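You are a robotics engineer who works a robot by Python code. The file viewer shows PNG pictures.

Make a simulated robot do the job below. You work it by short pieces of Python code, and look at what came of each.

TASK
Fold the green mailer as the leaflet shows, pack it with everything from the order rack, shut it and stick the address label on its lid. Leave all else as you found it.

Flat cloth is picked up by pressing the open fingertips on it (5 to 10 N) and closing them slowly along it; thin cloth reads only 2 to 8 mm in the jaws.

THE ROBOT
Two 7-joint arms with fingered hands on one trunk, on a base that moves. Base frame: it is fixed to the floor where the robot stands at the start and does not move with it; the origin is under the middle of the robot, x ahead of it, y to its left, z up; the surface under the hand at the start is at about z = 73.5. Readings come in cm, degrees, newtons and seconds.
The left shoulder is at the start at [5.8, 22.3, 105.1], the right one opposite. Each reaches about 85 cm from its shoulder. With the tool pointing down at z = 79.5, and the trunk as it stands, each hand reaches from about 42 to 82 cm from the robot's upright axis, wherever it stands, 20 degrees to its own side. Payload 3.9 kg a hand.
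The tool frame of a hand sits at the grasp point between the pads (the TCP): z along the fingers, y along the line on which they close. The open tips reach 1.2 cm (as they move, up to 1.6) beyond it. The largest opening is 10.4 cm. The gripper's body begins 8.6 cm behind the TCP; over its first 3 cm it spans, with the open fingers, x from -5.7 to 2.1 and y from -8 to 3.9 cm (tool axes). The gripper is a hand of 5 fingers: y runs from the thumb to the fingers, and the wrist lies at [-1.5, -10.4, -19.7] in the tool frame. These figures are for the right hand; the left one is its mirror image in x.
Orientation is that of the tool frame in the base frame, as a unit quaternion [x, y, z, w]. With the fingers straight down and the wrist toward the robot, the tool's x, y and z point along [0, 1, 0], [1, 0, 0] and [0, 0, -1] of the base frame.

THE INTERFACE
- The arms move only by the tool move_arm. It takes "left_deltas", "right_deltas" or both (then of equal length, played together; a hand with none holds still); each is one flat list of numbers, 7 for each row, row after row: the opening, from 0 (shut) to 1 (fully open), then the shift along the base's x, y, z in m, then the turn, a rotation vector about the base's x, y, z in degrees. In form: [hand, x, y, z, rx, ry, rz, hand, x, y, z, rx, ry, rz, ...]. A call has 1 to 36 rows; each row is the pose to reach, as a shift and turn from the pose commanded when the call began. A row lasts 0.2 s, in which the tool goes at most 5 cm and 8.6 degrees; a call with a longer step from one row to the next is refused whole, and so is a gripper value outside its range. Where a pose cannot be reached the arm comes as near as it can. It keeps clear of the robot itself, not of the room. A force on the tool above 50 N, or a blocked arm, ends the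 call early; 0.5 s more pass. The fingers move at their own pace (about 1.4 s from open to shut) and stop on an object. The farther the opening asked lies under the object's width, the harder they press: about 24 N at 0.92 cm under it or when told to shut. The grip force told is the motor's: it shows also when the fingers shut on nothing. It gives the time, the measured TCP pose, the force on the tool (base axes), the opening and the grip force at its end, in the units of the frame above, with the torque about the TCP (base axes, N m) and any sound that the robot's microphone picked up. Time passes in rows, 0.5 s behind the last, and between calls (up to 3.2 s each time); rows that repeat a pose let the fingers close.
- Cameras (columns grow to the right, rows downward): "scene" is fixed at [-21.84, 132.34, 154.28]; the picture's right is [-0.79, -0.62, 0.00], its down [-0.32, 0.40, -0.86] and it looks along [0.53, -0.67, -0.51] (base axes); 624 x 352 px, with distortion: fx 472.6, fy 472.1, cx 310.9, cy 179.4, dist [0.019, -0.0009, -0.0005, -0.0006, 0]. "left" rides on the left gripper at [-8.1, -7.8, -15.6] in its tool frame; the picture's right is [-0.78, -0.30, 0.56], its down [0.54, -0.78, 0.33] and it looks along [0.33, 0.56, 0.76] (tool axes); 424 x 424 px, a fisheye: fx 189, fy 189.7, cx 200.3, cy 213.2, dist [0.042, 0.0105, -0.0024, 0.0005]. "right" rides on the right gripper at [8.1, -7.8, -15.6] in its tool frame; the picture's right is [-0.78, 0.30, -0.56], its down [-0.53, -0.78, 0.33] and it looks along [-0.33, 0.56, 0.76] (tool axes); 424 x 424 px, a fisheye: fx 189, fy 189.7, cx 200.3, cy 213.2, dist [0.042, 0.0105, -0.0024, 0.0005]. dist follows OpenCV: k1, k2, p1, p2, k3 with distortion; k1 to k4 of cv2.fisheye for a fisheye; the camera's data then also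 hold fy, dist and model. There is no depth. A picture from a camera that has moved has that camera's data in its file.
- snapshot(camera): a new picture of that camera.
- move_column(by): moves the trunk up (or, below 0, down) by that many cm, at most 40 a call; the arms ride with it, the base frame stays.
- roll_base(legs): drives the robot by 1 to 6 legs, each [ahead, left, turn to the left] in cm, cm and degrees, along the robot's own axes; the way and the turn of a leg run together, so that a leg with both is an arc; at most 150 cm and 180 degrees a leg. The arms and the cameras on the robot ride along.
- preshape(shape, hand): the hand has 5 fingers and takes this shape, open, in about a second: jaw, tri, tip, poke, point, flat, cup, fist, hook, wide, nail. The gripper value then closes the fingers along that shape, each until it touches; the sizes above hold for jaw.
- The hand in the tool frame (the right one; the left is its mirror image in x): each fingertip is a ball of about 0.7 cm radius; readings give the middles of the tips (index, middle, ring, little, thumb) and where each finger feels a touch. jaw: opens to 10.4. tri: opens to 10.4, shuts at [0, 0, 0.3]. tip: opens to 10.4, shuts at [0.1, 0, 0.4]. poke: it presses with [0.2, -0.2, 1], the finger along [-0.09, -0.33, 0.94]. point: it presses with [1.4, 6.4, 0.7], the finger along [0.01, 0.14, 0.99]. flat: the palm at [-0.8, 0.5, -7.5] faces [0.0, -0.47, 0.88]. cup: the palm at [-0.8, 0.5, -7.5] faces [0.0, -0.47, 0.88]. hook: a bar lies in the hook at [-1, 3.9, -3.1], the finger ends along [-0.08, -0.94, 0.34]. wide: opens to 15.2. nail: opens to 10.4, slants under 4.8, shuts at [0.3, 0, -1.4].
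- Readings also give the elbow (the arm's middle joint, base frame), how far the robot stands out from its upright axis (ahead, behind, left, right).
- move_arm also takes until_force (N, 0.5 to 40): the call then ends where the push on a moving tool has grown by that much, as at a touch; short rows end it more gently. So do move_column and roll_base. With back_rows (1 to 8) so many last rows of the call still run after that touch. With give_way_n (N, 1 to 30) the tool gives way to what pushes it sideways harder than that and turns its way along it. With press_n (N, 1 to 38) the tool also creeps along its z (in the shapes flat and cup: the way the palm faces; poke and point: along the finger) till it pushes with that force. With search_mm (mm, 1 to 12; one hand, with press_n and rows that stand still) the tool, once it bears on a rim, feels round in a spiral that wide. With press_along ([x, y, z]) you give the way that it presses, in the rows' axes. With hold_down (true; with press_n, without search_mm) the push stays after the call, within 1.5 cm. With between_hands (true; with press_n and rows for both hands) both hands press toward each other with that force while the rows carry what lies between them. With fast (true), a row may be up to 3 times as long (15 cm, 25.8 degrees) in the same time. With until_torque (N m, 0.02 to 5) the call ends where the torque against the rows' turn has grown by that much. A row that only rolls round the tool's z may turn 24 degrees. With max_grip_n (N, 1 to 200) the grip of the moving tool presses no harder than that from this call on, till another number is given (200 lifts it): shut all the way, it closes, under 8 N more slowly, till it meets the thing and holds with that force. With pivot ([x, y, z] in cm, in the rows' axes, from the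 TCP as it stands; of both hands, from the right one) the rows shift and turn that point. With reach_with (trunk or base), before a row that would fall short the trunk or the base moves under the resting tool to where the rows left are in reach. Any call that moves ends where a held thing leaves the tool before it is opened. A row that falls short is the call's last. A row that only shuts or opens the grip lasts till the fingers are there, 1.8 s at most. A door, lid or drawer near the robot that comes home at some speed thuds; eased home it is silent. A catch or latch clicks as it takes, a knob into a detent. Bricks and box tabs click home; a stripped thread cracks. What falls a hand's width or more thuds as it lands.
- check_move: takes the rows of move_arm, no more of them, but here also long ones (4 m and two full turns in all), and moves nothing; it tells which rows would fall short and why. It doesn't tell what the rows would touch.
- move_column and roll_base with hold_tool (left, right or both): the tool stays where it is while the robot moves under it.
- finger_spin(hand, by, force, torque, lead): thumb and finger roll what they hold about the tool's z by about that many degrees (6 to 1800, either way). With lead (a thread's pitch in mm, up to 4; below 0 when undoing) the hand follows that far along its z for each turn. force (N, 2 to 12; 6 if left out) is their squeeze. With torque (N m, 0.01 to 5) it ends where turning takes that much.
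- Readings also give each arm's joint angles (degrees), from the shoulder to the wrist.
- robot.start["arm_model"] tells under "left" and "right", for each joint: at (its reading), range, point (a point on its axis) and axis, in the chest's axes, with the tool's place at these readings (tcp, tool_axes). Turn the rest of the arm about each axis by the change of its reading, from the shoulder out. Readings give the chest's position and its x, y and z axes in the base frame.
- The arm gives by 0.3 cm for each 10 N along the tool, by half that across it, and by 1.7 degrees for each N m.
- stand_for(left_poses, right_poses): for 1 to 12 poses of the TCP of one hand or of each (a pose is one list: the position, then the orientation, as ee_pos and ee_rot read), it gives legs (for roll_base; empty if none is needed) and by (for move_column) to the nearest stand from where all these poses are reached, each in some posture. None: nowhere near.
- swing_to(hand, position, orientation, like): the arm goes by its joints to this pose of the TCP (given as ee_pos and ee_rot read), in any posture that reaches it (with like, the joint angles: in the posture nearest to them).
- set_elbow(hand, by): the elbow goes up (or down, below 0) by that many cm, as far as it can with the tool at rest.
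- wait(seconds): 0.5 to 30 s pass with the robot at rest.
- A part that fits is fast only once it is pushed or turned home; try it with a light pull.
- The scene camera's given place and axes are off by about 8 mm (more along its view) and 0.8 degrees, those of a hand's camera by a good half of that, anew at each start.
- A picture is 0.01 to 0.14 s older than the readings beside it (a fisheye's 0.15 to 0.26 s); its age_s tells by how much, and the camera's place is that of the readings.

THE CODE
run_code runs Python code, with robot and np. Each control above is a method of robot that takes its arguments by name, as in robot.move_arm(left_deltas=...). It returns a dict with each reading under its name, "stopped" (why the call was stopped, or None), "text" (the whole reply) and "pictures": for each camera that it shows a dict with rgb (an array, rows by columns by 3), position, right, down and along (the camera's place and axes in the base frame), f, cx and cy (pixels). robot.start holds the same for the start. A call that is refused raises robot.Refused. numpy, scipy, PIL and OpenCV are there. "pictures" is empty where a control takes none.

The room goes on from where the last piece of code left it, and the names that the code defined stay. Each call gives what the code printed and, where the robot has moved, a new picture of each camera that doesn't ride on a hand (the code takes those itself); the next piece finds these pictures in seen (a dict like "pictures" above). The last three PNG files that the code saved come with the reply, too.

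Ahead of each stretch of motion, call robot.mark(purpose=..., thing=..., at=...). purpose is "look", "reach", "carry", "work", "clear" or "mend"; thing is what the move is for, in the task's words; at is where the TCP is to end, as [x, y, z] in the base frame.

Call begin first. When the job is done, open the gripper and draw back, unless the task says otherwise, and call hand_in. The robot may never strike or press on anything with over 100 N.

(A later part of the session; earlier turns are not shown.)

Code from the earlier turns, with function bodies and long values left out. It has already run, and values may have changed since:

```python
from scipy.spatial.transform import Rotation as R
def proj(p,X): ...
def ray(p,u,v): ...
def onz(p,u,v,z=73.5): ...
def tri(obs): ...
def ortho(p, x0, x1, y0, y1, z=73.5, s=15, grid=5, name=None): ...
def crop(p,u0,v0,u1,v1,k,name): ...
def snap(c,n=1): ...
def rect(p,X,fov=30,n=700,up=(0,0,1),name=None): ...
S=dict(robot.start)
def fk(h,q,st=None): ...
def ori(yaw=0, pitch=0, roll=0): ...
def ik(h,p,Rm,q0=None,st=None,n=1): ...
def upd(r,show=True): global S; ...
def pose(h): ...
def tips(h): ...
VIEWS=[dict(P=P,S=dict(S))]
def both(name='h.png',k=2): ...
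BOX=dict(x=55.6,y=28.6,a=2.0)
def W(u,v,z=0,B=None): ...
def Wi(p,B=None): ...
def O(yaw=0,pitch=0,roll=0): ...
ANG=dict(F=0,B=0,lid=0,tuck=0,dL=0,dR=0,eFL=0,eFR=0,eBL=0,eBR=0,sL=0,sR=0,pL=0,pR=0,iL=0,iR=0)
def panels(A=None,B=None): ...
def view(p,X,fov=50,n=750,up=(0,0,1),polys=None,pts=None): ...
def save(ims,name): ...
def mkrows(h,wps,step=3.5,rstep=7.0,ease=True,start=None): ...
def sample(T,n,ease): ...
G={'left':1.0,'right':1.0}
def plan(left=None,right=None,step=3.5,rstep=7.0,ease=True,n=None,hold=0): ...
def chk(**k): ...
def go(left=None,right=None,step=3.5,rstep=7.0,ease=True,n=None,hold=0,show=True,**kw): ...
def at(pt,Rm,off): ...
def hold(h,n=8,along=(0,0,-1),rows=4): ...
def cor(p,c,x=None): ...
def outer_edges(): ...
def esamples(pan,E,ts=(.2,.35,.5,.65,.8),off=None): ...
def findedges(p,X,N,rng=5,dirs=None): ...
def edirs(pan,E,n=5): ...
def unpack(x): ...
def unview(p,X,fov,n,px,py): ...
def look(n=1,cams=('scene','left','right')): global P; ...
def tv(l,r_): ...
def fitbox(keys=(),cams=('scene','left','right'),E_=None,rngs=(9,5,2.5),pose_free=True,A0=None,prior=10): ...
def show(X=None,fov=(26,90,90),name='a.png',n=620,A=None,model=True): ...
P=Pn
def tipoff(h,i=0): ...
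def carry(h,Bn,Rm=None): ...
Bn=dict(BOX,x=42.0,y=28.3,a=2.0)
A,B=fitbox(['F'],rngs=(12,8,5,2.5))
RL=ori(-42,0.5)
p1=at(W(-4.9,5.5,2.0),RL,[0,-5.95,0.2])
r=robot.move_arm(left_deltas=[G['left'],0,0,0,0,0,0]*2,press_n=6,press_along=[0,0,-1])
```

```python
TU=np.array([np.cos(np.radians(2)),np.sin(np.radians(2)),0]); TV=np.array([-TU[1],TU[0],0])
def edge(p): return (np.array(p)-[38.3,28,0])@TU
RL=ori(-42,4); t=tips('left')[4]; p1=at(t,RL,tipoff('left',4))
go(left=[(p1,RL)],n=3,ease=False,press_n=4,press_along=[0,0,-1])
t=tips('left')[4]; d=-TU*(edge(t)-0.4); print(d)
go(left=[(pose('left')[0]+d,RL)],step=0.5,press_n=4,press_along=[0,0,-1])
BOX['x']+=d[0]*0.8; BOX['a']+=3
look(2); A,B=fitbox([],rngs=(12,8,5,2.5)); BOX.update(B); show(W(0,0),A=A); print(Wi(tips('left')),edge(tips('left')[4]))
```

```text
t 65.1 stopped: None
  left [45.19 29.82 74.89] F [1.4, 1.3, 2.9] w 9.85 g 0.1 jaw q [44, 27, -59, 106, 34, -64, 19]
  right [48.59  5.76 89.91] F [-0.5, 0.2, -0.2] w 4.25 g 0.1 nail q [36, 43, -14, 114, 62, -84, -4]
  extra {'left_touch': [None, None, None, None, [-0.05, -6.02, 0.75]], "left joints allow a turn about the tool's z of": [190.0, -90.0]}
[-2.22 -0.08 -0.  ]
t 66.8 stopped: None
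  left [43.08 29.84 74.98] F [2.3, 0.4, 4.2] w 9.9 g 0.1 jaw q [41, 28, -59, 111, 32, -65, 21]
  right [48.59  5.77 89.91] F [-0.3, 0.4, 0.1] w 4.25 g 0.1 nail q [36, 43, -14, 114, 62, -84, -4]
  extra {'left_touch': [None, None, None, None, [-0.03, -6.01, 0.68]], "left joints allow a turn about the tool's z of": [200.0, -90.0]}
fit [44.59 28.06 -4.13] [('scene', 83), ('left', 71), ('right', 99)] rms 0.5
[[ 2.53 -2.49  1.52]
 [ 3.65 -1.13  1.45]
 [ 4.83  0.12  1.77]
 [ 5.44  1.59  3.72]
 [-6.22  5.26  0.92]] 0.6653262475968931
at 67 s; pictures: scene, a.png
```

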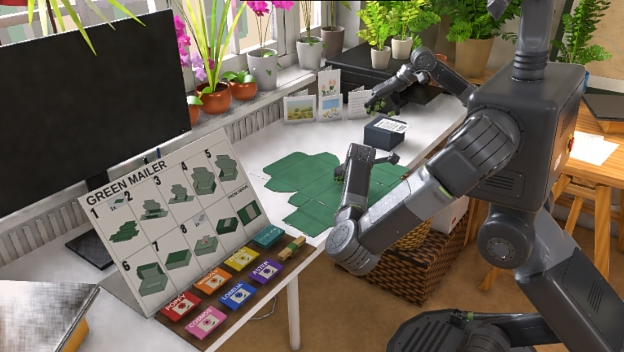

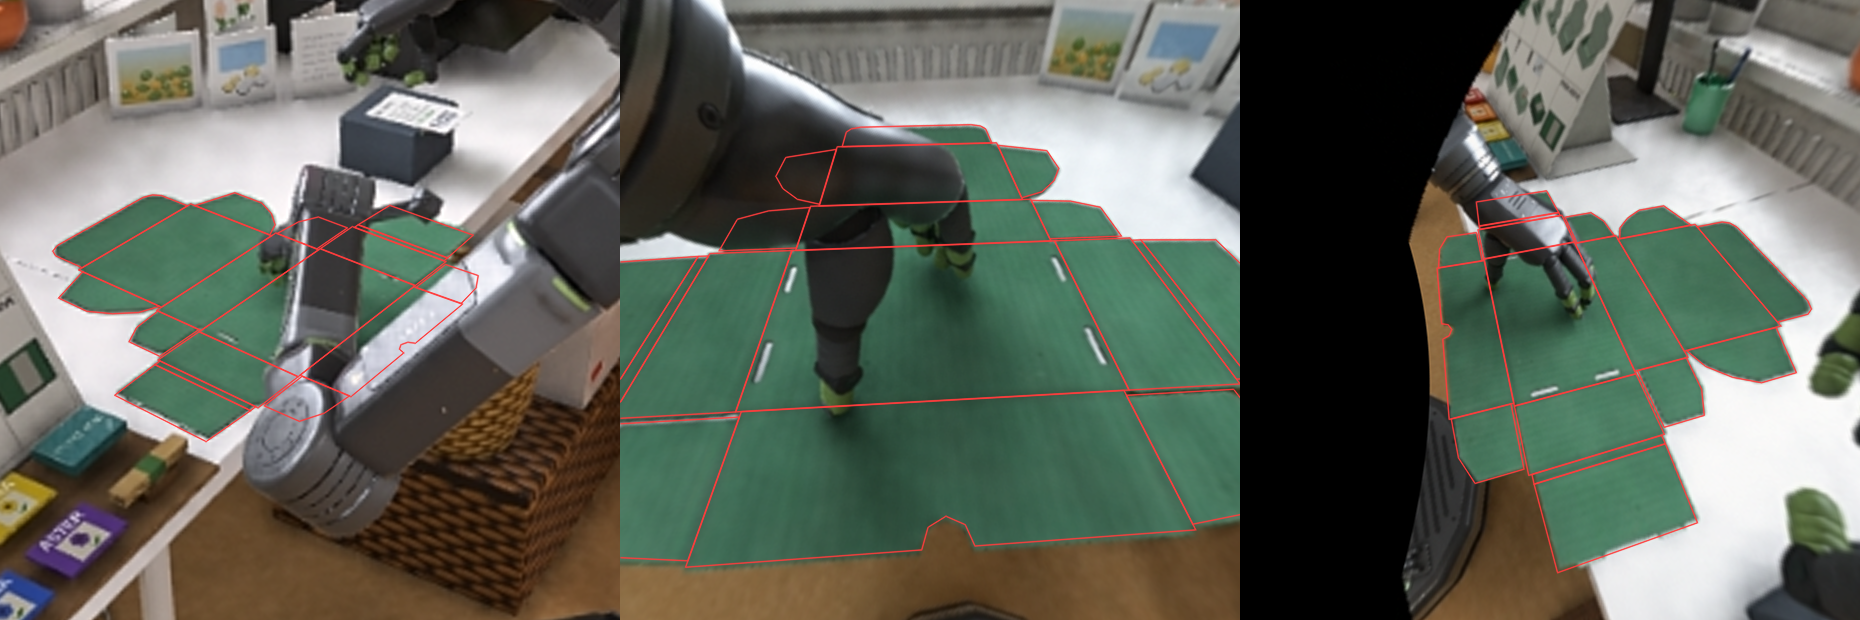

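```python
r=upd(robot.preshape(shape='flat',hand='right')); G['right']=1.0
print(S['right_fingertips'])
look(2); both()
# label dispenser
def ob(vi,c,u,v): return (cor(VIEWS[vi]['P'][c],c),u/2,v/2)
for nm,a,b in (('top far left',(222,441),(1226-848,639)),('top far right',(330,503),(1322-848,660)),('label near left',(170,598),(1236-848,753)),('label near right',(257,632),(1284-848,757)),('label far left',(228,476),(1263-848,664)),('label far right',(305,515),(1306-848,674))):
    print(nm,tri([ob(0,'right',*a),ob(2,'right',*b)]))
```

```text
t 67.7 stopped: None
  left [43.08 29.85 74.98] F [0.6, 0.1, 4.3] w 9.87 g 0.0 jaw q [41, 28, -59, 111, 32, -65, 21]
  right [48.6   5.77 89.91] F [0.3, 0.0, -0.2] w 9.61 g 0.1 flat q [36, 43, -14, 114, 62, -84, -4]
  extra {'left_touch': [None, None, None, None, [0.04, -5.97, 0.62]]}
[[1.16, 9.18, -2.02], [-1.1, 10.39, -1.6], [-3.12, 9.18, -1.89], [-5.69, 6.63, -2.75], [4.84, 5.29, -4.61]]
top far left (array([59.69, -1.5 , 76.41]), [1.3625162204163004, 1.3625162204162837])
top far right (array([ 59.93, -13.93,  80.53]), [0.03466664888444059, 0.034666648884460166])
label near left (array([45.64, -4.66, 81.14]), [0.030303256891228092, 0.030303256891209072])
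label near right (array([ 46.13, -12.32,  80.92]), [0.07270976146603694, 0.07270976146604226])
label far left (array([56.97, -4.19, 80.91]), [0.057592555666176236, 0.05759255566616909])
label far right (array([ 57.58, -12.17,  80.23]), [0.1239037115858439, 0.12390371158584829])
at 68 s; pictures: scene, h.png
```

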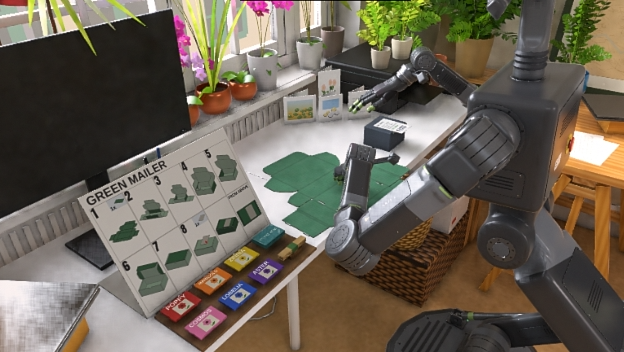

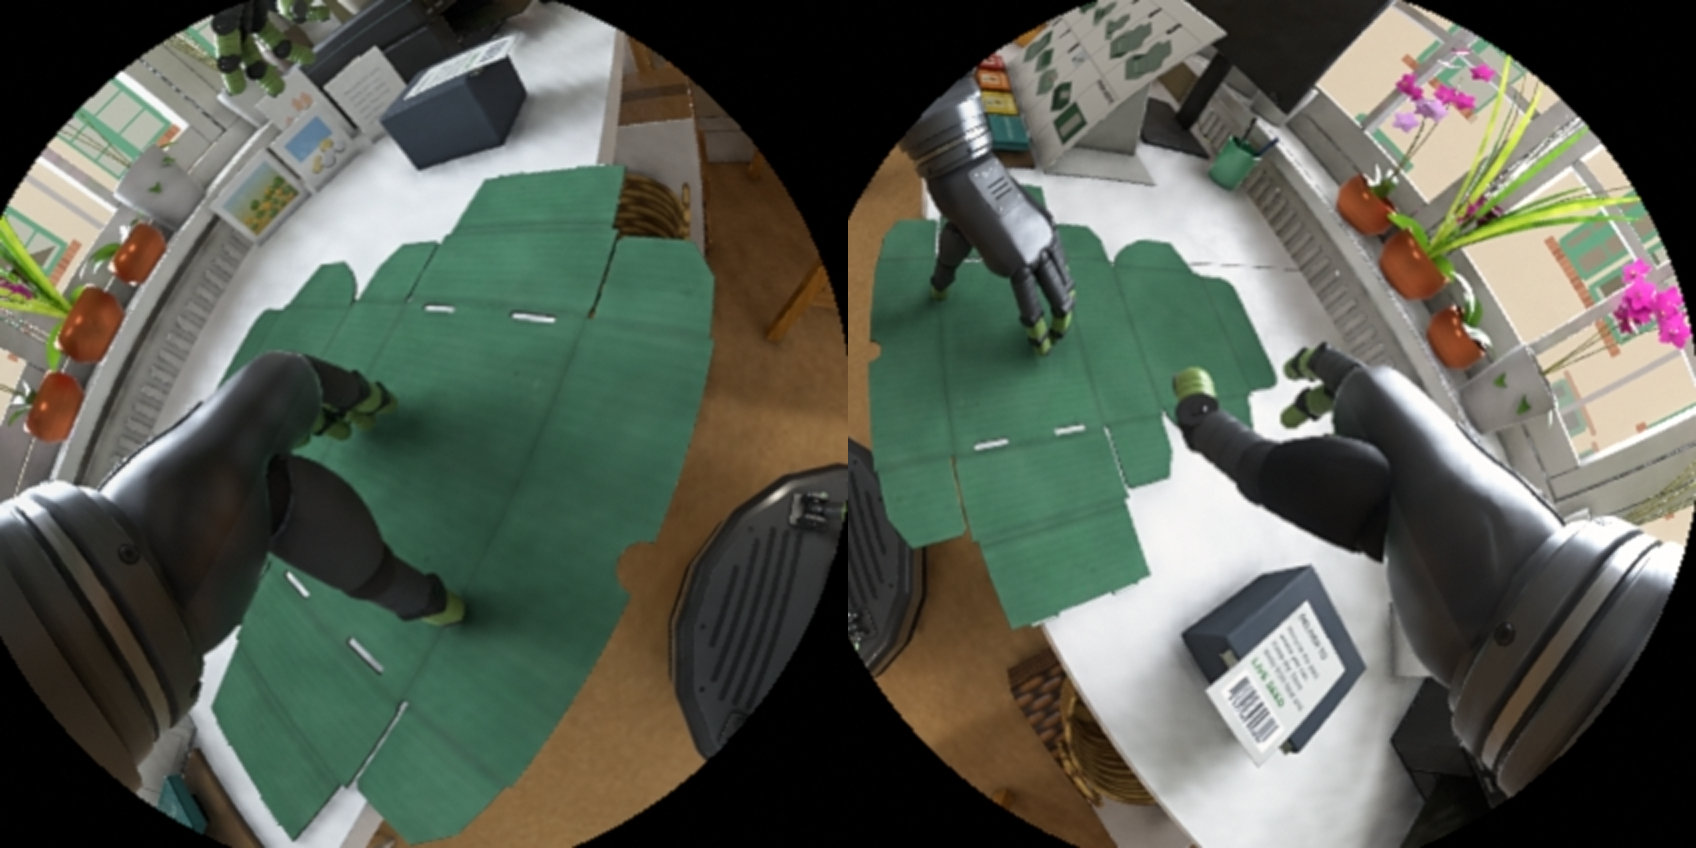

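```python
RL=ori(-42,16); TL=np.array([0,-5.97,0.2])
IDX=np.array([1.16,9.18,-2.02])
RR=O(78,5,0)@R.from_rotvec(np.radians(0)*np.array([0,0.88,0.47])).as_matrix()
def spin(Rm,ax,deg): ax=np.array(ax,float); return Rm@R.from_rotvec(np.radians(deg)*ax/np.linalg.norm(ax)).as_matrix()
RR=spin(O(78,5),[0,0.88,0.47],8)
pr=at(W(17.8,-19,4),RR,IDX)
print(Wi(np.array(S['right_fingertips'])@RR.T+pr),Wi(pr+RR@[-1.5,-10.4,-19.7]),pr+RR@[-1.5,-10.4,-19.7],pr+RR@[8.1,-7.8,-15.6])
pl=at(W(-9.3,5,1.4),RL,TL)
chk(left=[(pose('left')[0]+[-0.3,0,0.8],None),(pl,RL),(pl-[0,0,1.3],RL)],right=[(pr+[-2,-2,6],RR),(pr,RR)])
print(ik('right',pr,RR))
```

```text
[[ 17.8  -19.     4.  ]
 [ 20.25 -18.38   3.4 ]
 [ 21.88 -20.1    3.32]
 [ 23.74 -23.31   3.63]
 [ 13.49 -22.07   6.71]] [ 16.83 -40.48  19.51] [ 58.47 -13.53  93.01] [49.98 -7.45 90.4 ]
8 rows: every row is in reach
left fingertips at the last pose, as now bent (base frame): [[43.6, 25.7, 76.5], [44.8, 26.8, 76.5], [45.9, 28.1, 76.8], [46.3, 29.8, 78.6], [35.5, 33.6, 73.3]]
right fingertips at the last pose, as now bent (base frame): [[61.1, 7.8, 77.6], [63.6, 8.2, 77.1], [65.1, 6.4, 76.9], [66.7, 3.0, 77.3], [56.7, 5.0, 80.3]]
(array([ 57.77,  26.29, -17.29,  38.  ,  71.73, -88.04, -77.71]), 0.00434199101548816)
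at 68 s; pictures: scene
```

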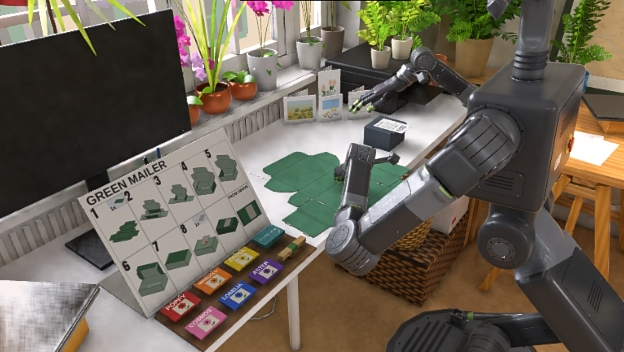

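```python
robot.mark(purpose='work',thing='tip the green mailer over the table edge to raise its lid end',at=list(pl-[0,0,1.3]))
go(left=[(pose('left')[0]+[-0.3,0,0.8],None),(pl,RL)],right=[(pr+[-2,-2,6],RR),(pr,RR)],show=False)
go(left=[(pl-[0,0,1.4],RL)],step=0.3,ease=False,until_force=7,hold=2)
look(2); show(W(8,0,2),model=False,fov=(26,100,100)); print(Wi(tips('left')))
```

```text
t 72.1 stopped: None
  left [39.93 29.82 75.31] F [-2.1, 0.2, 2.8] w 9.77 g 0.0 jaw q [30, 34, -57, 120, 19, -53, 26]
  right [58.86 -0.82 74.66] F [0.3, 0.8, -0.9] w 0.0 g 0.0 flat q [58, 28, -24, 39, 78, -86, -77]
  extra {'left_mean force': [-1.39, 0.4, 3.05], 'left_touch': [None, None, None, None, [0.31, -6.45, 0.72]], 'right_mean force': [-0.07, 0.14, -0.14], "left joints allow a turn about the tool's z of": [280.0, -90.0]}
[[-0.69 -2.62  3.08]
 [ 0.43 -1.26  3.02]
 [ 1.54  0.05  3.36]
 [ 1.83  1.76  5.17]
 [-9.5   4.95  0.14]]
at 73 s; pictures: scene, a.png
```

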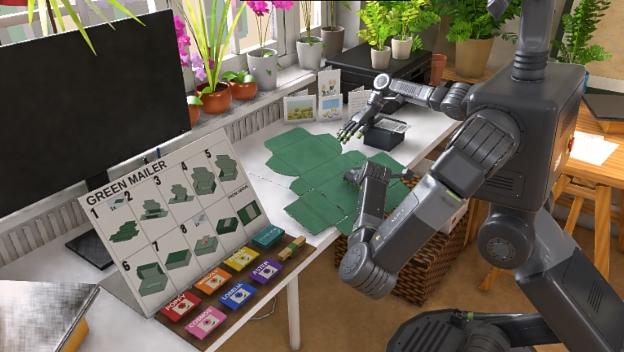

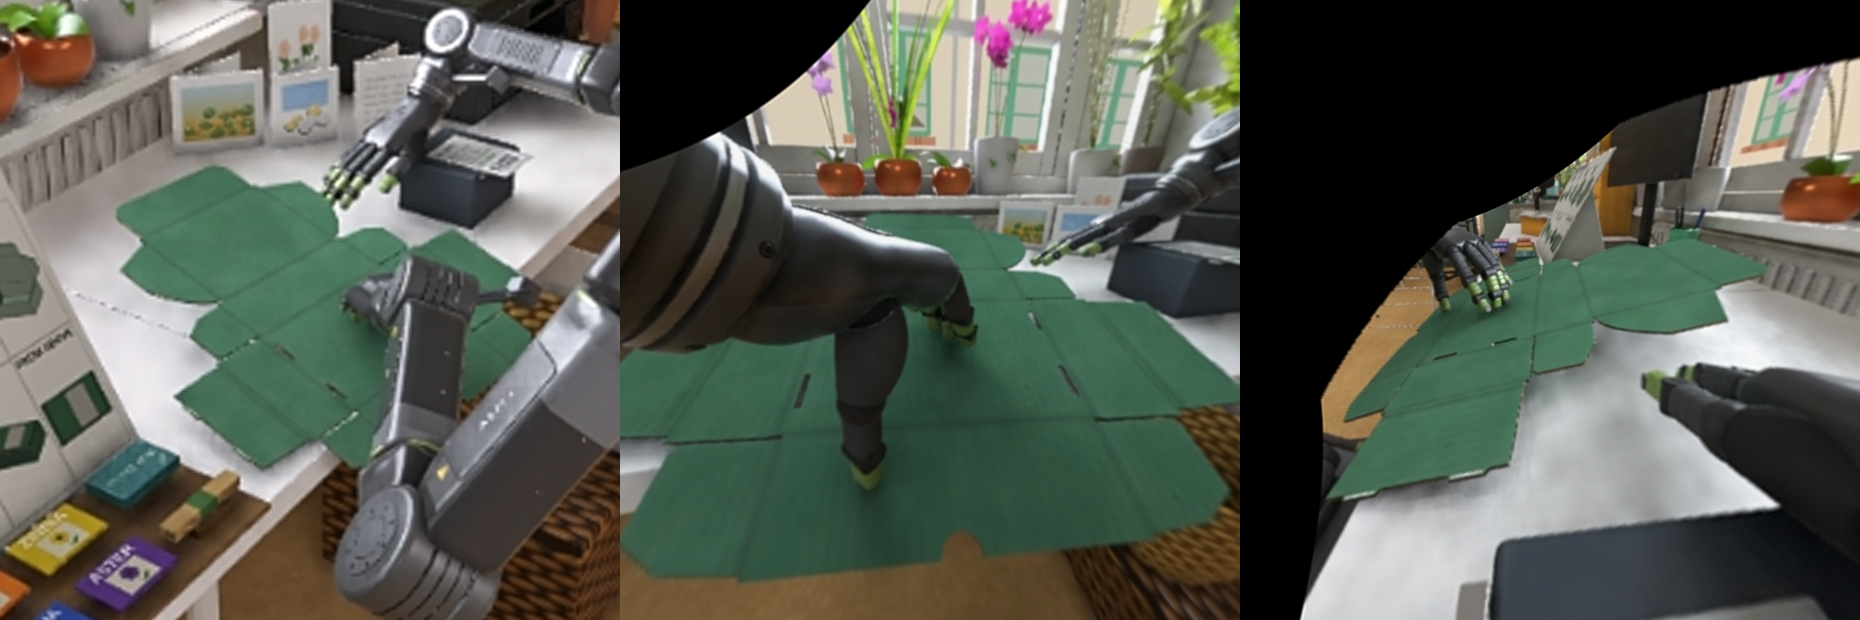

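```python
print(S['right_fingertips'],Wi(tips('right')))
_pan0=panels
def panels(A=None,B=None):
    out=_pan0(A,B); t=(A or {}).get('tilt',0)
    if t:
        c=np.array([38.3,28,73.55]); Rm=R.from_rotvec(-TV*np.radians(t)).as_matrix()
        out={k:(v-c)@Rm.T+c for k,v in out.items()}
    return out
A0=dict(ANG,tilt=12,B=-4,lid=-1,F=-5)
A,B=fitbox(['tilt','B','lid'],A0=A0,rngs=(10,7,4,2.5))
Bs=dict(BOX); BOX.update(B); show(W(8,0,2),A=A,fov=(26,100,100))
pan=panels(A); print(Wi(pan['dR']),Wi(pan['eBR']))
```

```text
[[1.31, 9.55, -2.45], [-1.12, 10.55, -2.03], [-3.26, 9.74, -2.38], [-5.45, 7.53, -3.62], [4.11, 5.59, -4.77]] [[ 17.89 -18.56   4.52]
 [ 20.45 -18.18   3.88]
 [ 22.31 -19.55   3.89]
 [ 23.93 -22.38   4.66]
 [ 14.37 -21.89   6.85]]
fit [44.59 28.   -3.75 16.66 -2.89  1.44] [('scene', 122), ('left', 43), ('right', 43)] rms 0.89
[[ 12.7   -9.82   5.28]
 [ 13.67 -12.13   5.48]
 [ 15.71 -14.03   5.97]
 [ 18.22 -15.39   6.61]
 [ 22.47 -15.41   7.76]
 [ 24.19  -9.87   8.39]] [[  6.44 -10.61   3.72]
 [  6.46 -16.8    3.55]
 [ 10.74 -16.82   4.59]
 [ 11.89 -14.37   4.94]
 [ 12.22 -10.62   5.13]]
at 73 s; pictures: a.png
```

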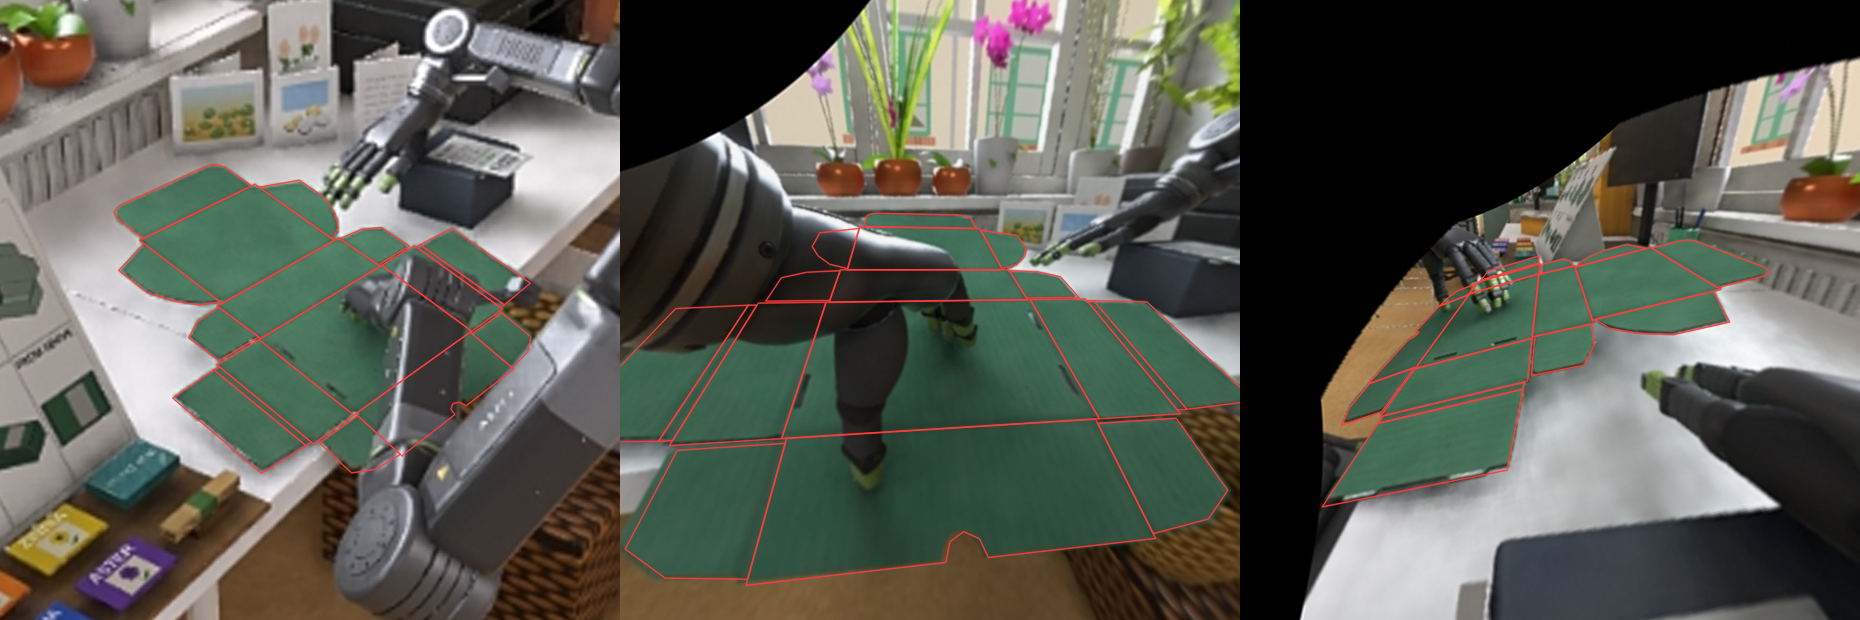

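```python
IDX=tipoff('right',0)
robot.mark(purpose='reach',thing='underside of the mailer lid',at=list(at(W(16.3,-12.3,4.2),RR,IDX)))
go(right=[(at(W(16.5,-17,4.2),RR,IDX),RR),(at(W(16.3,-12.3,4.2),RR,IDX),RR)],step=1.5,show=False)
robot.mark(purpose='work',thing='pin the base flat and fold up the back wall',at=list(W(1.5,0,1)))
RL=ori(-22,-2); ML=np.array([1.1,5.89,0.37])
go(left=[(at(W(1.5,-0.5,1.25),RL,ML),RL)],rstep=3.5,until_force=10)
r=hold('left',12)
look(2); show(W(8,0,2),model=False,fov=(26,100,100)); print(Wi(tips('left')),Wi(tips('right')))
```

```text
t 77.4 stopped: None
  left [40.38 28.52 75.1 ] F [-0.7, -0.2, 1.6] w 9.84 g 0.1 jaw q [35, 18, -56, 115, 15, -87, 39]
  right [57.66  5.53 74.32] F [0.4, -0.3, 0.6] w 0.0 g 0.1 flat q [52, 26, -25, 54, 76, -83, -66]
  extra {'left_touch': [None, [0.72, 6.14, 1.1], None, None, None], "left joints allow a turn about the tool's z of": [220.0, -50.0]}
t 78.4 stopped: None
  left [40.33 28.6  75.02] F [-1.6, 1.9, 11.3] w 9.78 g 0.0 jaw q [34, 18, -56, 115, 13, -85, 39]
  right [57.61  5.56 74.35] F [1.0, -0.7, 0.0] w 0.0 g 0.0 flat q [52, 26, -25, 53, 76, -83, -66]
  extra {'left_mean force': [-1.45, 0.66, 7.77], 'left_still pressing with': 12, 'left_touch': [None, [0.91, 6.12, 1.12], None, None, None], 'right_mean force': [0.0, 0.13, 0.11], "left joints allow a turn about the tool's z of": [220.0, -60.0]}
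[[  1.03  -2.15   1.1 ]
 [  1.46  -0.5    1.04]
 [  2.31   1.08   1.33]
 [  2.53   2.62   3.31]
 [-10.06   2.08   1.56]] [[ 16.3  -12.3    4.23]
 [ 18.59 -11.96   3.51]
 [ 20.51 -13.35   3.58]
 [ 22.12 -16.19   4.35]
 [ 12.56 -15.63   6.54]]
at 79 s; pictures: scene, a.png
```

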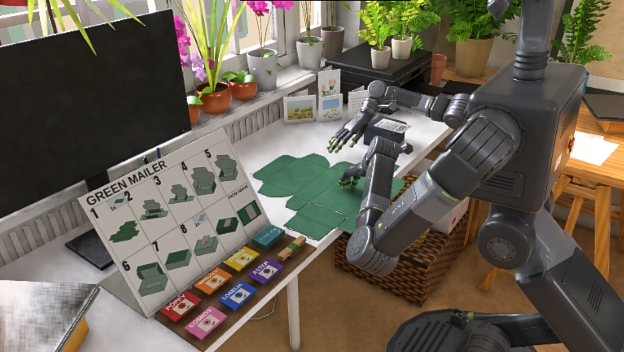

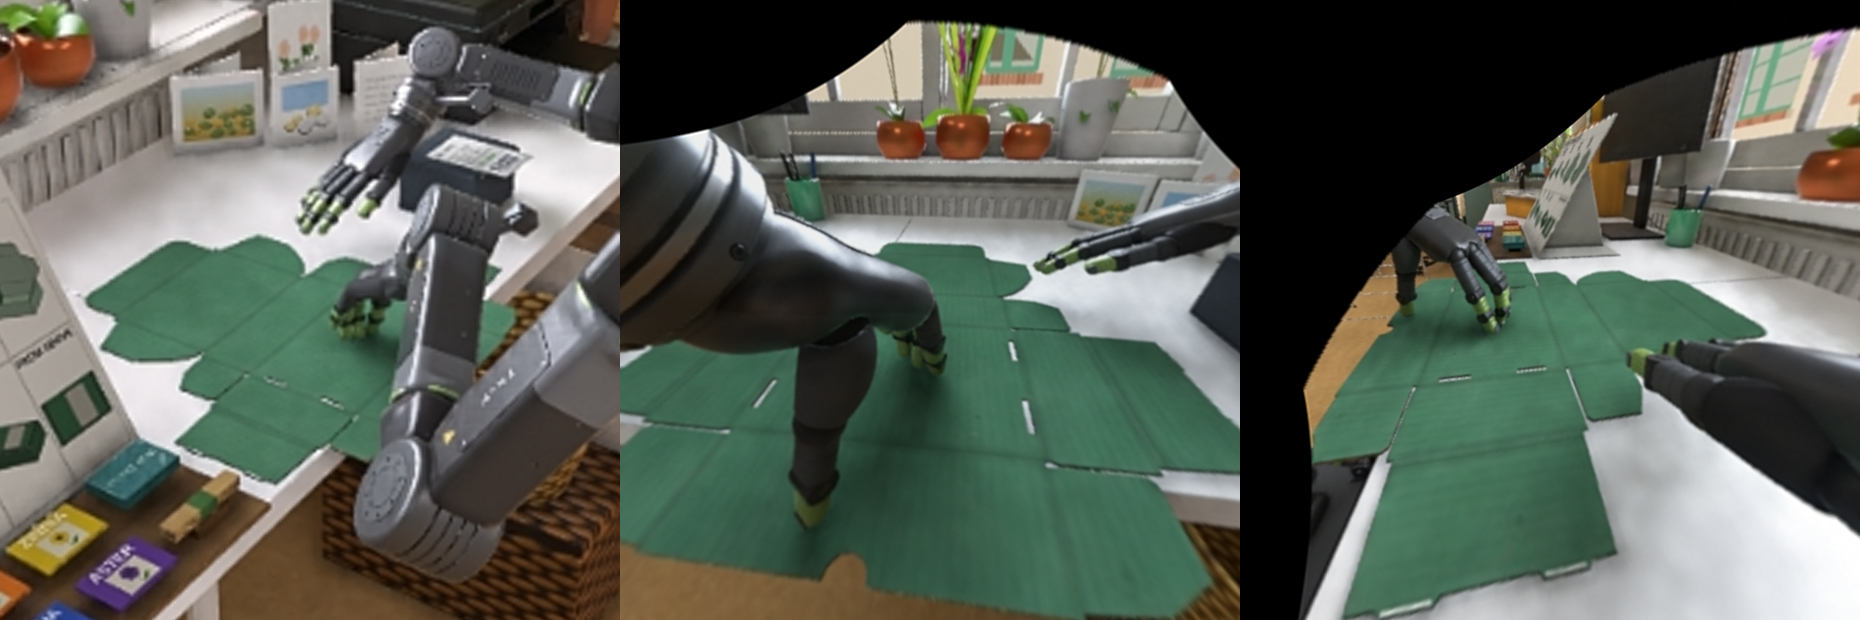

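```python
Bold=dict(BOX); print(Bold)
ortho(P['scene'],25,85,-5,62,z=73.7,s=12,name='b.png')
BOX['a']=0;BOX['y']=30
A,B=fitbox([],rngs=(16,12,8,4,2.5)); BOX.update(B); show(W(8,0,2),A=A,fov=(26,100,100)); print(Wi(tips('right')),Wi(tips('left')))
```

```text
{'x': np.float64(44.592941281755046), 'y': np.float64(27.996608712949172), 'a': np.float64(-3.754449151154878), 'z': 0.25}
fit [45.64 28.88  3.03] [('scene', 101), ('left', 75), ('right', 74)] rms 0.6
[[ 13.64 -14.96   4.23]
 [ 15.96 -14.9    3.51]
 [ 17.7  -16.51   3.58]
 [ 18.96 -19.51   4.35]
 [  9.54 -17.83   6.54]] [[ -0.33  -3.08   1.1 ]
 [  0.3   -1.5    1.04]
 [  1.33  -0.03   1.33]
 [  1.73   1.47   3.31]
 [-10.84   2.42   1.56]]
at 79 s; pictures: b.png, a.png
```

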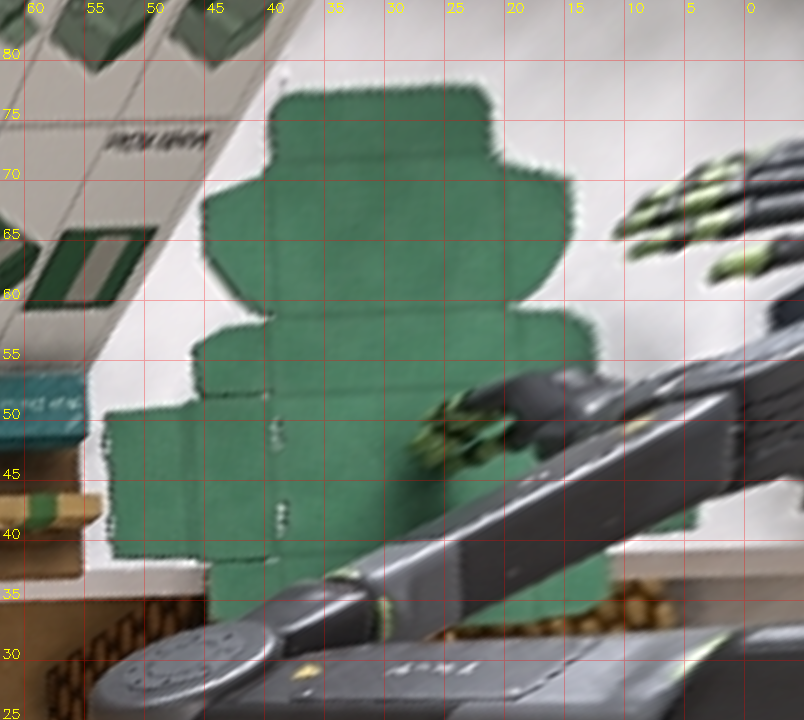

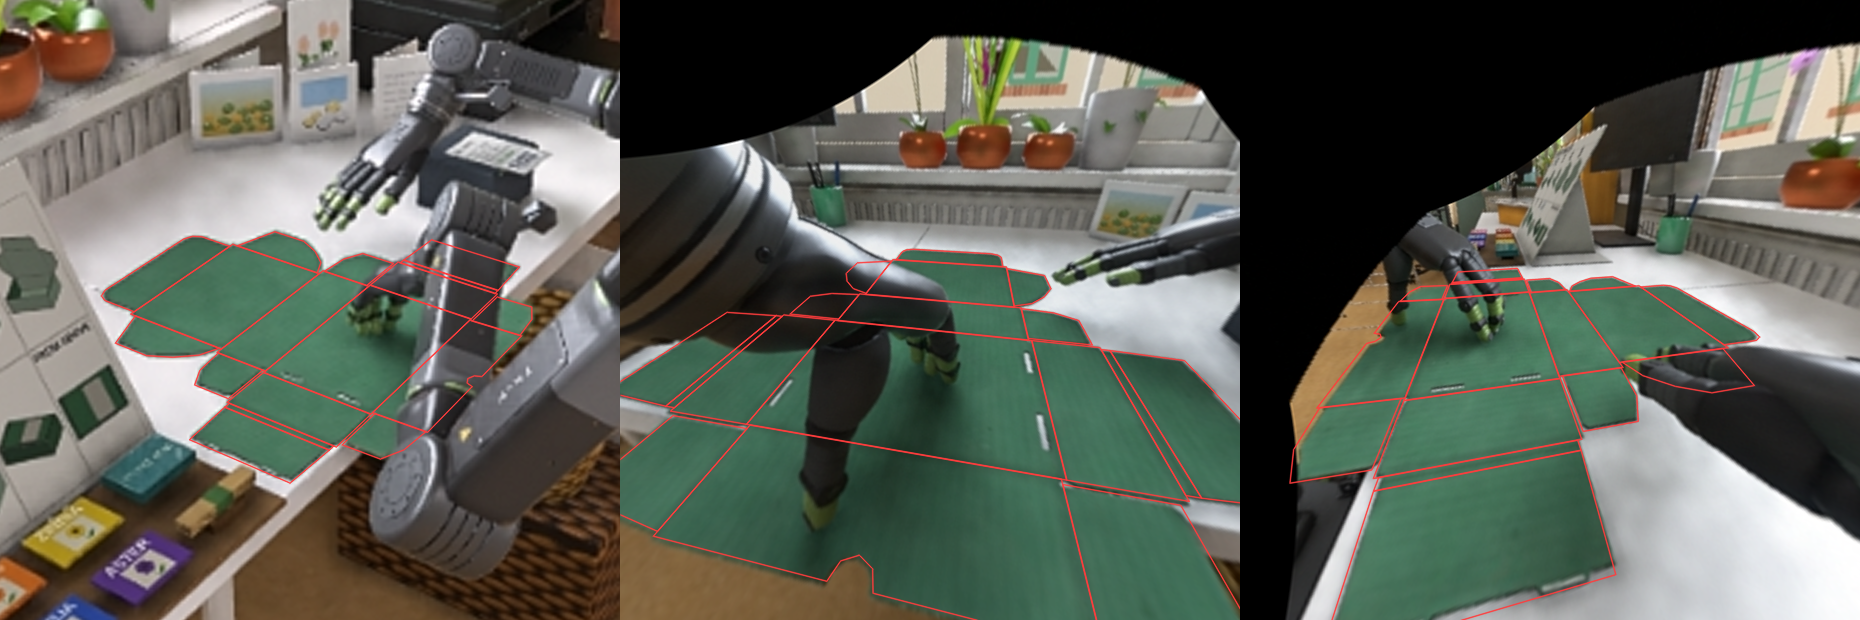

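```python
def handpts(h,p,Rm,ft=None):
    s=np.array([1 if h=='right' else -1,1,1.]); ft=np.array(S[h+'_fingertips'] if ft is None else ft)
    pts=[((-1.5,-10.4,-19.7),4.5,'wrist'),((-1.5,-7.5,-16.5),3.7,'cuff'),((-1.5,-4.5,-13.5),2.6,'heel'),((0.3,-1,-10.5),1.7,'palm'),((-3.3,-1,-10.5),1.7,'palm'),((8.1,-7.8,-15.6),1.2,'cam'),((8.9,-9.0,-17.3),2.0,'cam'),((4,-9,-17),1.5,'bracket'),((0.8,-4.5,-10.5),1.7,'cmc')]
    out=[(np.array(a)*s,r_,n) for a,r_,n in pts]
    for i,m in enumerate([(1.3,2.3,-8),(-0.8,2.6,-8),(-2.8,2.3,-8),(-4.6,1.5,-8.5),(0.8,-4.5,-10.5)]):
        m=np.array(m)*s
        for t in (0,.25,.5,.75,1): out.append((m+(ft[i]-m)*t,(1.05-0.35*t) if i<4 else (1.7-0.9*t),'imrlt'[i]+str(t)))
    return np.array([a for a,_,_ in out])@Rm.T+p,np.array([b for _,b,_ in out]),[n for _,_,n in out]
OBST={'dispenser':([48.5,-14.5,73],[60.5,-1.8,80.8]),'label':([45.4,-12.6,80],[58,-4,81.3]),'table':([38.3,-100,70.5],[95,150,73.55]),'rack':([37,56,73],[54,98,77])}
def clear(h,p,Rm,ft=None):
    X,r_,n=handpts(h,p,Rm,ft); out={}
    for k,(lo,hi) in OBST.items():
        Y=X.copy()
        if k=='table': Y[:,0]=38.3+edge(X)
        d=np.linalg.norm(np.maximum(0,np.maximum(np.array(lo)-Y,Y-np.array(hi))),axis=1)-r_; i=d.argmin(); out[k]=(round(float(d[i]),1),n[i])
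    return {k:v for k,v in out.items() if v[0]<6}
def rock(p,Rm,deg):
    c=np.array([38.3,28,73.6]); Q=R.from_rotvec(-TV*np.radians(deg)).as_matrix(); return c+Q@(p-c),Q@Rm
RR=spin(ori(68,6),[0,0.88,0.47],-3)
for w in ((18.5,-20,5.5),(18.8,-15,3.2),(19.3,-9.5,1.8)):
    p=at(W(*w),RR,IDX); print(Wi(np.array(S['right_fingertips'])@RR.T+p).round(1).tolist(),clear('right',p,RR),ik('right',p,RR))
pan=panels(dict(ANG,tilt=20,B=-3)); print(Wi(pan['dR']),Wi(pan['eBR']))
```

```text
[[18.7, -20.0, 5.5], [21.1, -20.0, 5.2], [22.8, -21.7, 5.7], [23.8, -24.7, 6.8], [14.2, -22.7, 7.3]] {'dispenser': (2.1, 't0.25'), 'label': (3.0, 'cmc'), 'table': (4.5, 'm1')} (array([ 59.99,  25.71, -23.99,  38.38,  75.43, -76.86, -79.93]), 0.0008715677955847918)
[[19.0, -15.0, 3.2], [21.4, -15.0, 2.9], [23.1, -16.7, 3.4], [24.1, -19.7, 4.5], [14.5, -17.7, 5.0]] {'dispenser': (2.0, 'cmc'), 'label': (4.1, 'cmc'), 'table': (2.2, 'm1')} (array([ 57.39,  21.76, -25.46,  40.94,  73.53, -72.46, -76.46]), 0.0006499767740127572)
[[19.5, -9.5, 1.8], [21.9, -9.5, 1.5], [23.6, -11.2, 2.0], [24.6, -14.2, 3.1], [15.0, -12.2, 3.6]] {'dispenser': (4.3, 'cuff'), 'label': (5.5, 'wrist'), 'table': (0.8, 'm1')} (array([ 56.6 ,  16.99, -27.51,  41.57,  70.98, -68.35, -72.73]), 0.0005745322230303555)
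[[ 12.23  -9.73   7.08]
 [ 13.18 -12.03   7.39]
 [ 15.19 -13.93   8.01]
 [ 17.67 -15.27   8.78]
 [ 21.88 -15.27  10.07]
 [ 23.61  -9.72  10.56]] [[  6.06 -10.53   5.2 ]
 [  6.05 -16.73   5.24]
 [ 10.26 -16.73   6.53]
 [ 11.41 -14.28   6.86]
 [ 11.75 -10.53   6.94]]
at 79 s; pictures: none, as the robot has not moved
```

```python
robot.mark(purpose='mend',thing='tip the green mailer up again and get under the lid',at=list(at(W(19.3,-9.5,1.8),RR,IDX)))
pL0,RL0=pose('left'); pL0=pL0+[0,0,0.1]
m=pL0+RL0@ML; RL1=ori(-22,3.5); pL1=at(m+[0,0,0.45],RL1,ML)
go(right=[(at(W(18.5,-20,5.5),RR,IDX),RR)],left=[(pL1,RL1)],step=2.5,show=False)
wp=[rock(pL1,RL1,a) for a in (7,14,20)]
go(left=wp,rstep=3,until_force=8,hold=1)
look(2); A,B=fitbox(['tilt','B'],A0=dict(ANG,tilt=19,B=-3,F=-5),rngs=(12,8,4,2.5)); BOX.update(B); show(W(8,0,2),A=A,fov=(26,100,100)); print(Wi(tips('left')))
pan=panels(A); print(Wi(pan['dR']),Wi(pan['eBR']))
```

```text
t 82.3 stopped: None
  left [39.52 28.46 75.61] F [-1.1, 0.8, 2.0] w 9.5 g 0.0 jaw q [24, 23, -63, 123, -18, -71, 45]
  right [63.43  0.54 75.72] F [-0.1, -0.3, 0.6] w 0.0 g 0.0 flat q [60, 26, -23, 39, 75, -78, -80]
  extra {'left_touch': [None, None, None, None, [-0.24, -6.17, 0.86]], "left joints allow a turn about the tool's z of": [290.0, -70.0]}
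fit [45.67 28.82  3.27 13.96 -1.29] [('scene', 110), ('left', 46), ('right', 30)] rms 0.73
[[ -1.49  -3.14   3.82]
 [ -0.7   -1.54   4.03]
 [  0.01  -0.09   4.6 ]
 [ -0.38   1.48   6.52]
 [-10.66   2.41  -0.16]]
[[ 12.81  -9.74   5.18]
 [ 13.79 -12.04   5.41]
 [ 15.84 -13.93   5.88]
 [ 18.37 -15.28   6.46]
 [ 22.67 -15.28   7.42]
 [ 24.42  -9.73   7.79]] [[  6.52 -10.54   3.77]
 [  6.52 -16.74   3.8 ]
 [ 10.81 -16.74   4.76]
 [ 11.98 -14.29   5.01]
 [ 12.33 -10.54   5.07]]
at 83 s; pictures: scene, a.png
```

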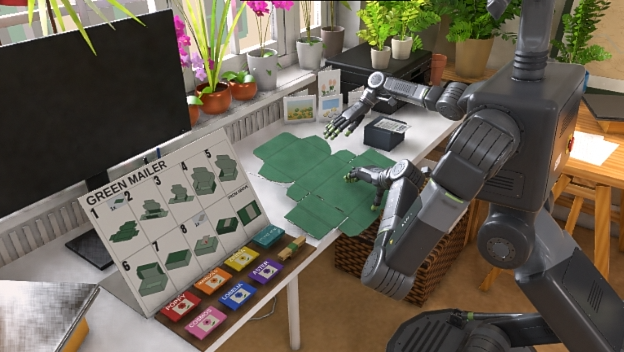

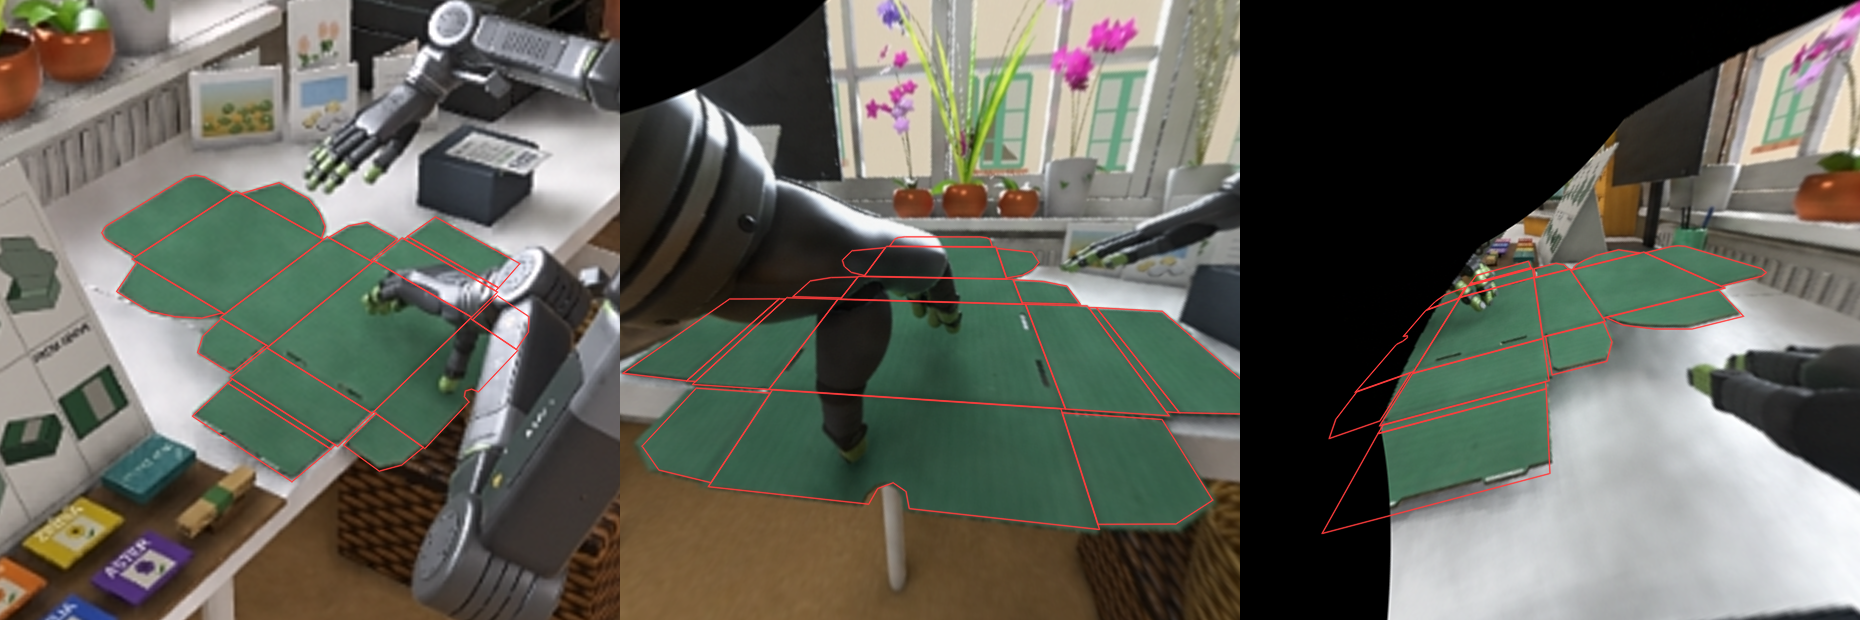

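```python
pL2,RL2=pose('left'); pL2=pL2-[0,0,0.33]
go(left=[(pL2,RL2)],right=[(at(W(18.6,-18,4.2),RR,IDX),RR)],n=3,show=False)
go(right=[(at(W(18.8,-15,3.0),RR,IDX),RR),(at(W(19.3,-9.5,1.8),RR,IDX),RR)],step=1.5)
look(2); A,B=fitbox(['tilt','B'],A0=dict(ANG,tilt=18,B=-2,F=-5),rngs=(12,8,4,2.5)); BOX.update(B); show(W(8,0,2),A=A,fov=(26,100,100)); print(Wi(tips('right')))
```

```text
t 88.4 stopped: None
  left [39.56 28.67 75.23] F [-1.6, 0.5, 2.7] w 9.34 g 0.0 jaw q [24, 23, -64, 122, -19, -71, 45]
  right [63.28 11.18 71.85] F [-0.2, -0.6, -0.1] w 0.0 g 0.1 flat q [55, 18, -26, 44, 70, -69, -71]
  extra {'left_touch': [None, None, None, None, [0.26, -6.02, 0.82]], "right joints allow a turn about the tool's z of": [170.0, -10.0]}
fit [45.72 28.82  3.16 19.87 -0.95] [('scene', 101), ('left', 31), ('right', 34)] rms 1.26
[[ 19.23  -9.56   1.76]
 [ 21.63  -9.6    1.44]
 [ 23.28 -11.26   1.88]
 [ 24.27 -14.26   2.98]
 [ 14.68 -12.18   3.48]]
at 90 s; pictures: scene, a.png
```

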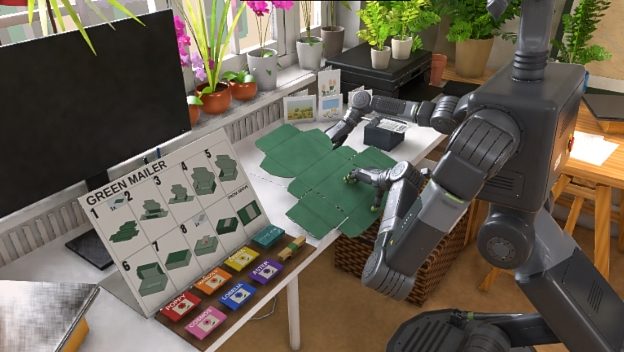

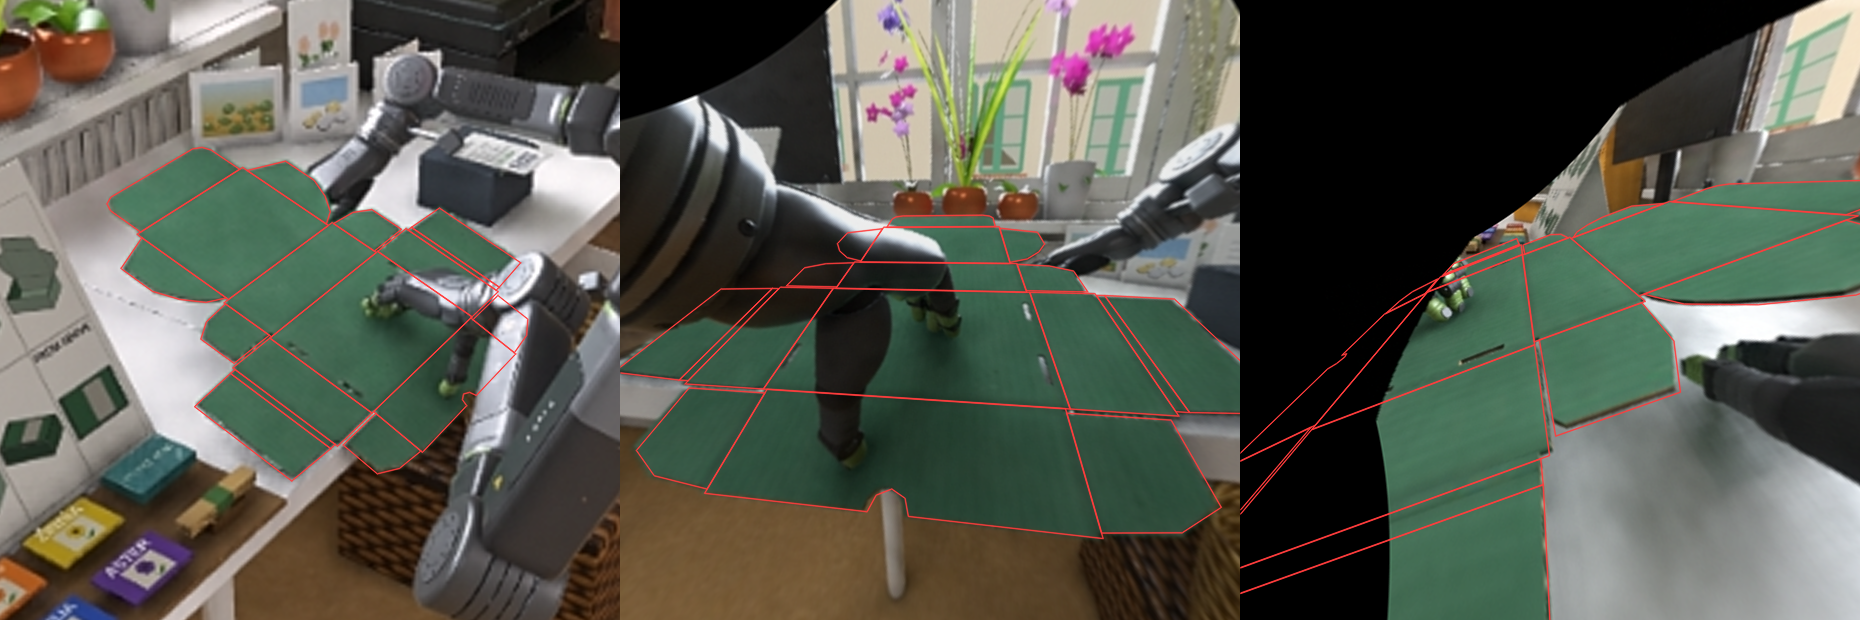

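```python
robot.mark(purpose='work',thing='pin the base and fold up the back wall of the green mailer',at=list(at(W(2,-7.5,11),RR,IDX)))
go(right=[(at(W(19.5,-7.3,1.7),RR,IDX),RR)],step=1.2,show=False)
go(left=[rock(pL1,RL1,14),rock(pL1,RL1,7),(pL1,RL1),(pL0,RL0)],rstep=3,until_force=12)
r=hold('left',12)
look(2); A,B=fitbox(['B','lid'],A0=dict(ANG,B=25,F=0),rngs=(14,8,4,2.5)); BOX.update(B); show(W(8,0,2),A=A,fov=(26,100,100)); print(Wi(tips('right')),Wi(tips('left')))
```

```text
t 93.0 stopped: None
  left [40.53 28.63 75.49] F [0.7, 2.5, 6.2] w 9.99 g 0.1 jaw q [34, 18, -55, 116, 12, -86, 39]
  right [63.84 13.48 71.86] F [1.3, -0.6, -2.2] w 0.0 g 0.1 flat q [56, 15, -27, 43, 68, -68, -71]
  extra {'left_touch': [None, [1.4, 6.25, 1.16], None, None, None], 'right_touch': [[1.38, 3.67, -8.24], None, None, None, None], "left joints allow a turn about the tool's z of": [220.0, -60.0]}
t 94.4 stopped: None
  left [40.69 28.67 75.07] F [0.8, 2.2, 7.9] w 9.89 g 0.1 jaw q [33, 18, -56, 116, 12, -85, 39]
  right [63.85 13.44 71.82] F [0.0, -1.8, -3.9] w 9.6 g 0.1 flat q [56, 15, -27, 43, 68, -68, -71]
  extra {'left_mean force': [0.8, 2.47, 7.84], 'left_still pressing with': 12, 'left_touch': [None, [1.19, 6.22, 1.22], None, None, None], 'right_mean force': [0.3, -1.37, -3.22], 'right_touch': [[1.56, 3.67, -8.17], None, None, None, [4.49, 5.96, -5.08]], "left joints allow a turn about the tool's z of": [220.0, -60.0]}
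fit [46.12 28.98  5.14 24.91 -1.68] [('scene', 86), ('left', 51), ('right', 33)] rms 1.35
[[ 19.18  -8.11   1.72]
 [ 21.59  -8.23   1.41]
 [ 23.18  -9.93   1.87]
 [ 24.07 -12.96   2.99]
 [ 14.71 -10.48   3.34]] [[ -0.53  -3.04   1.27]
 [  0.4   -1.47   1.29]
 [  1.21  -0.03   1.52]
 [  1.61   1.47   3.49]
 [-10.67   2.8    1.37]]
at 94 s; pictures: scene, a.png
```

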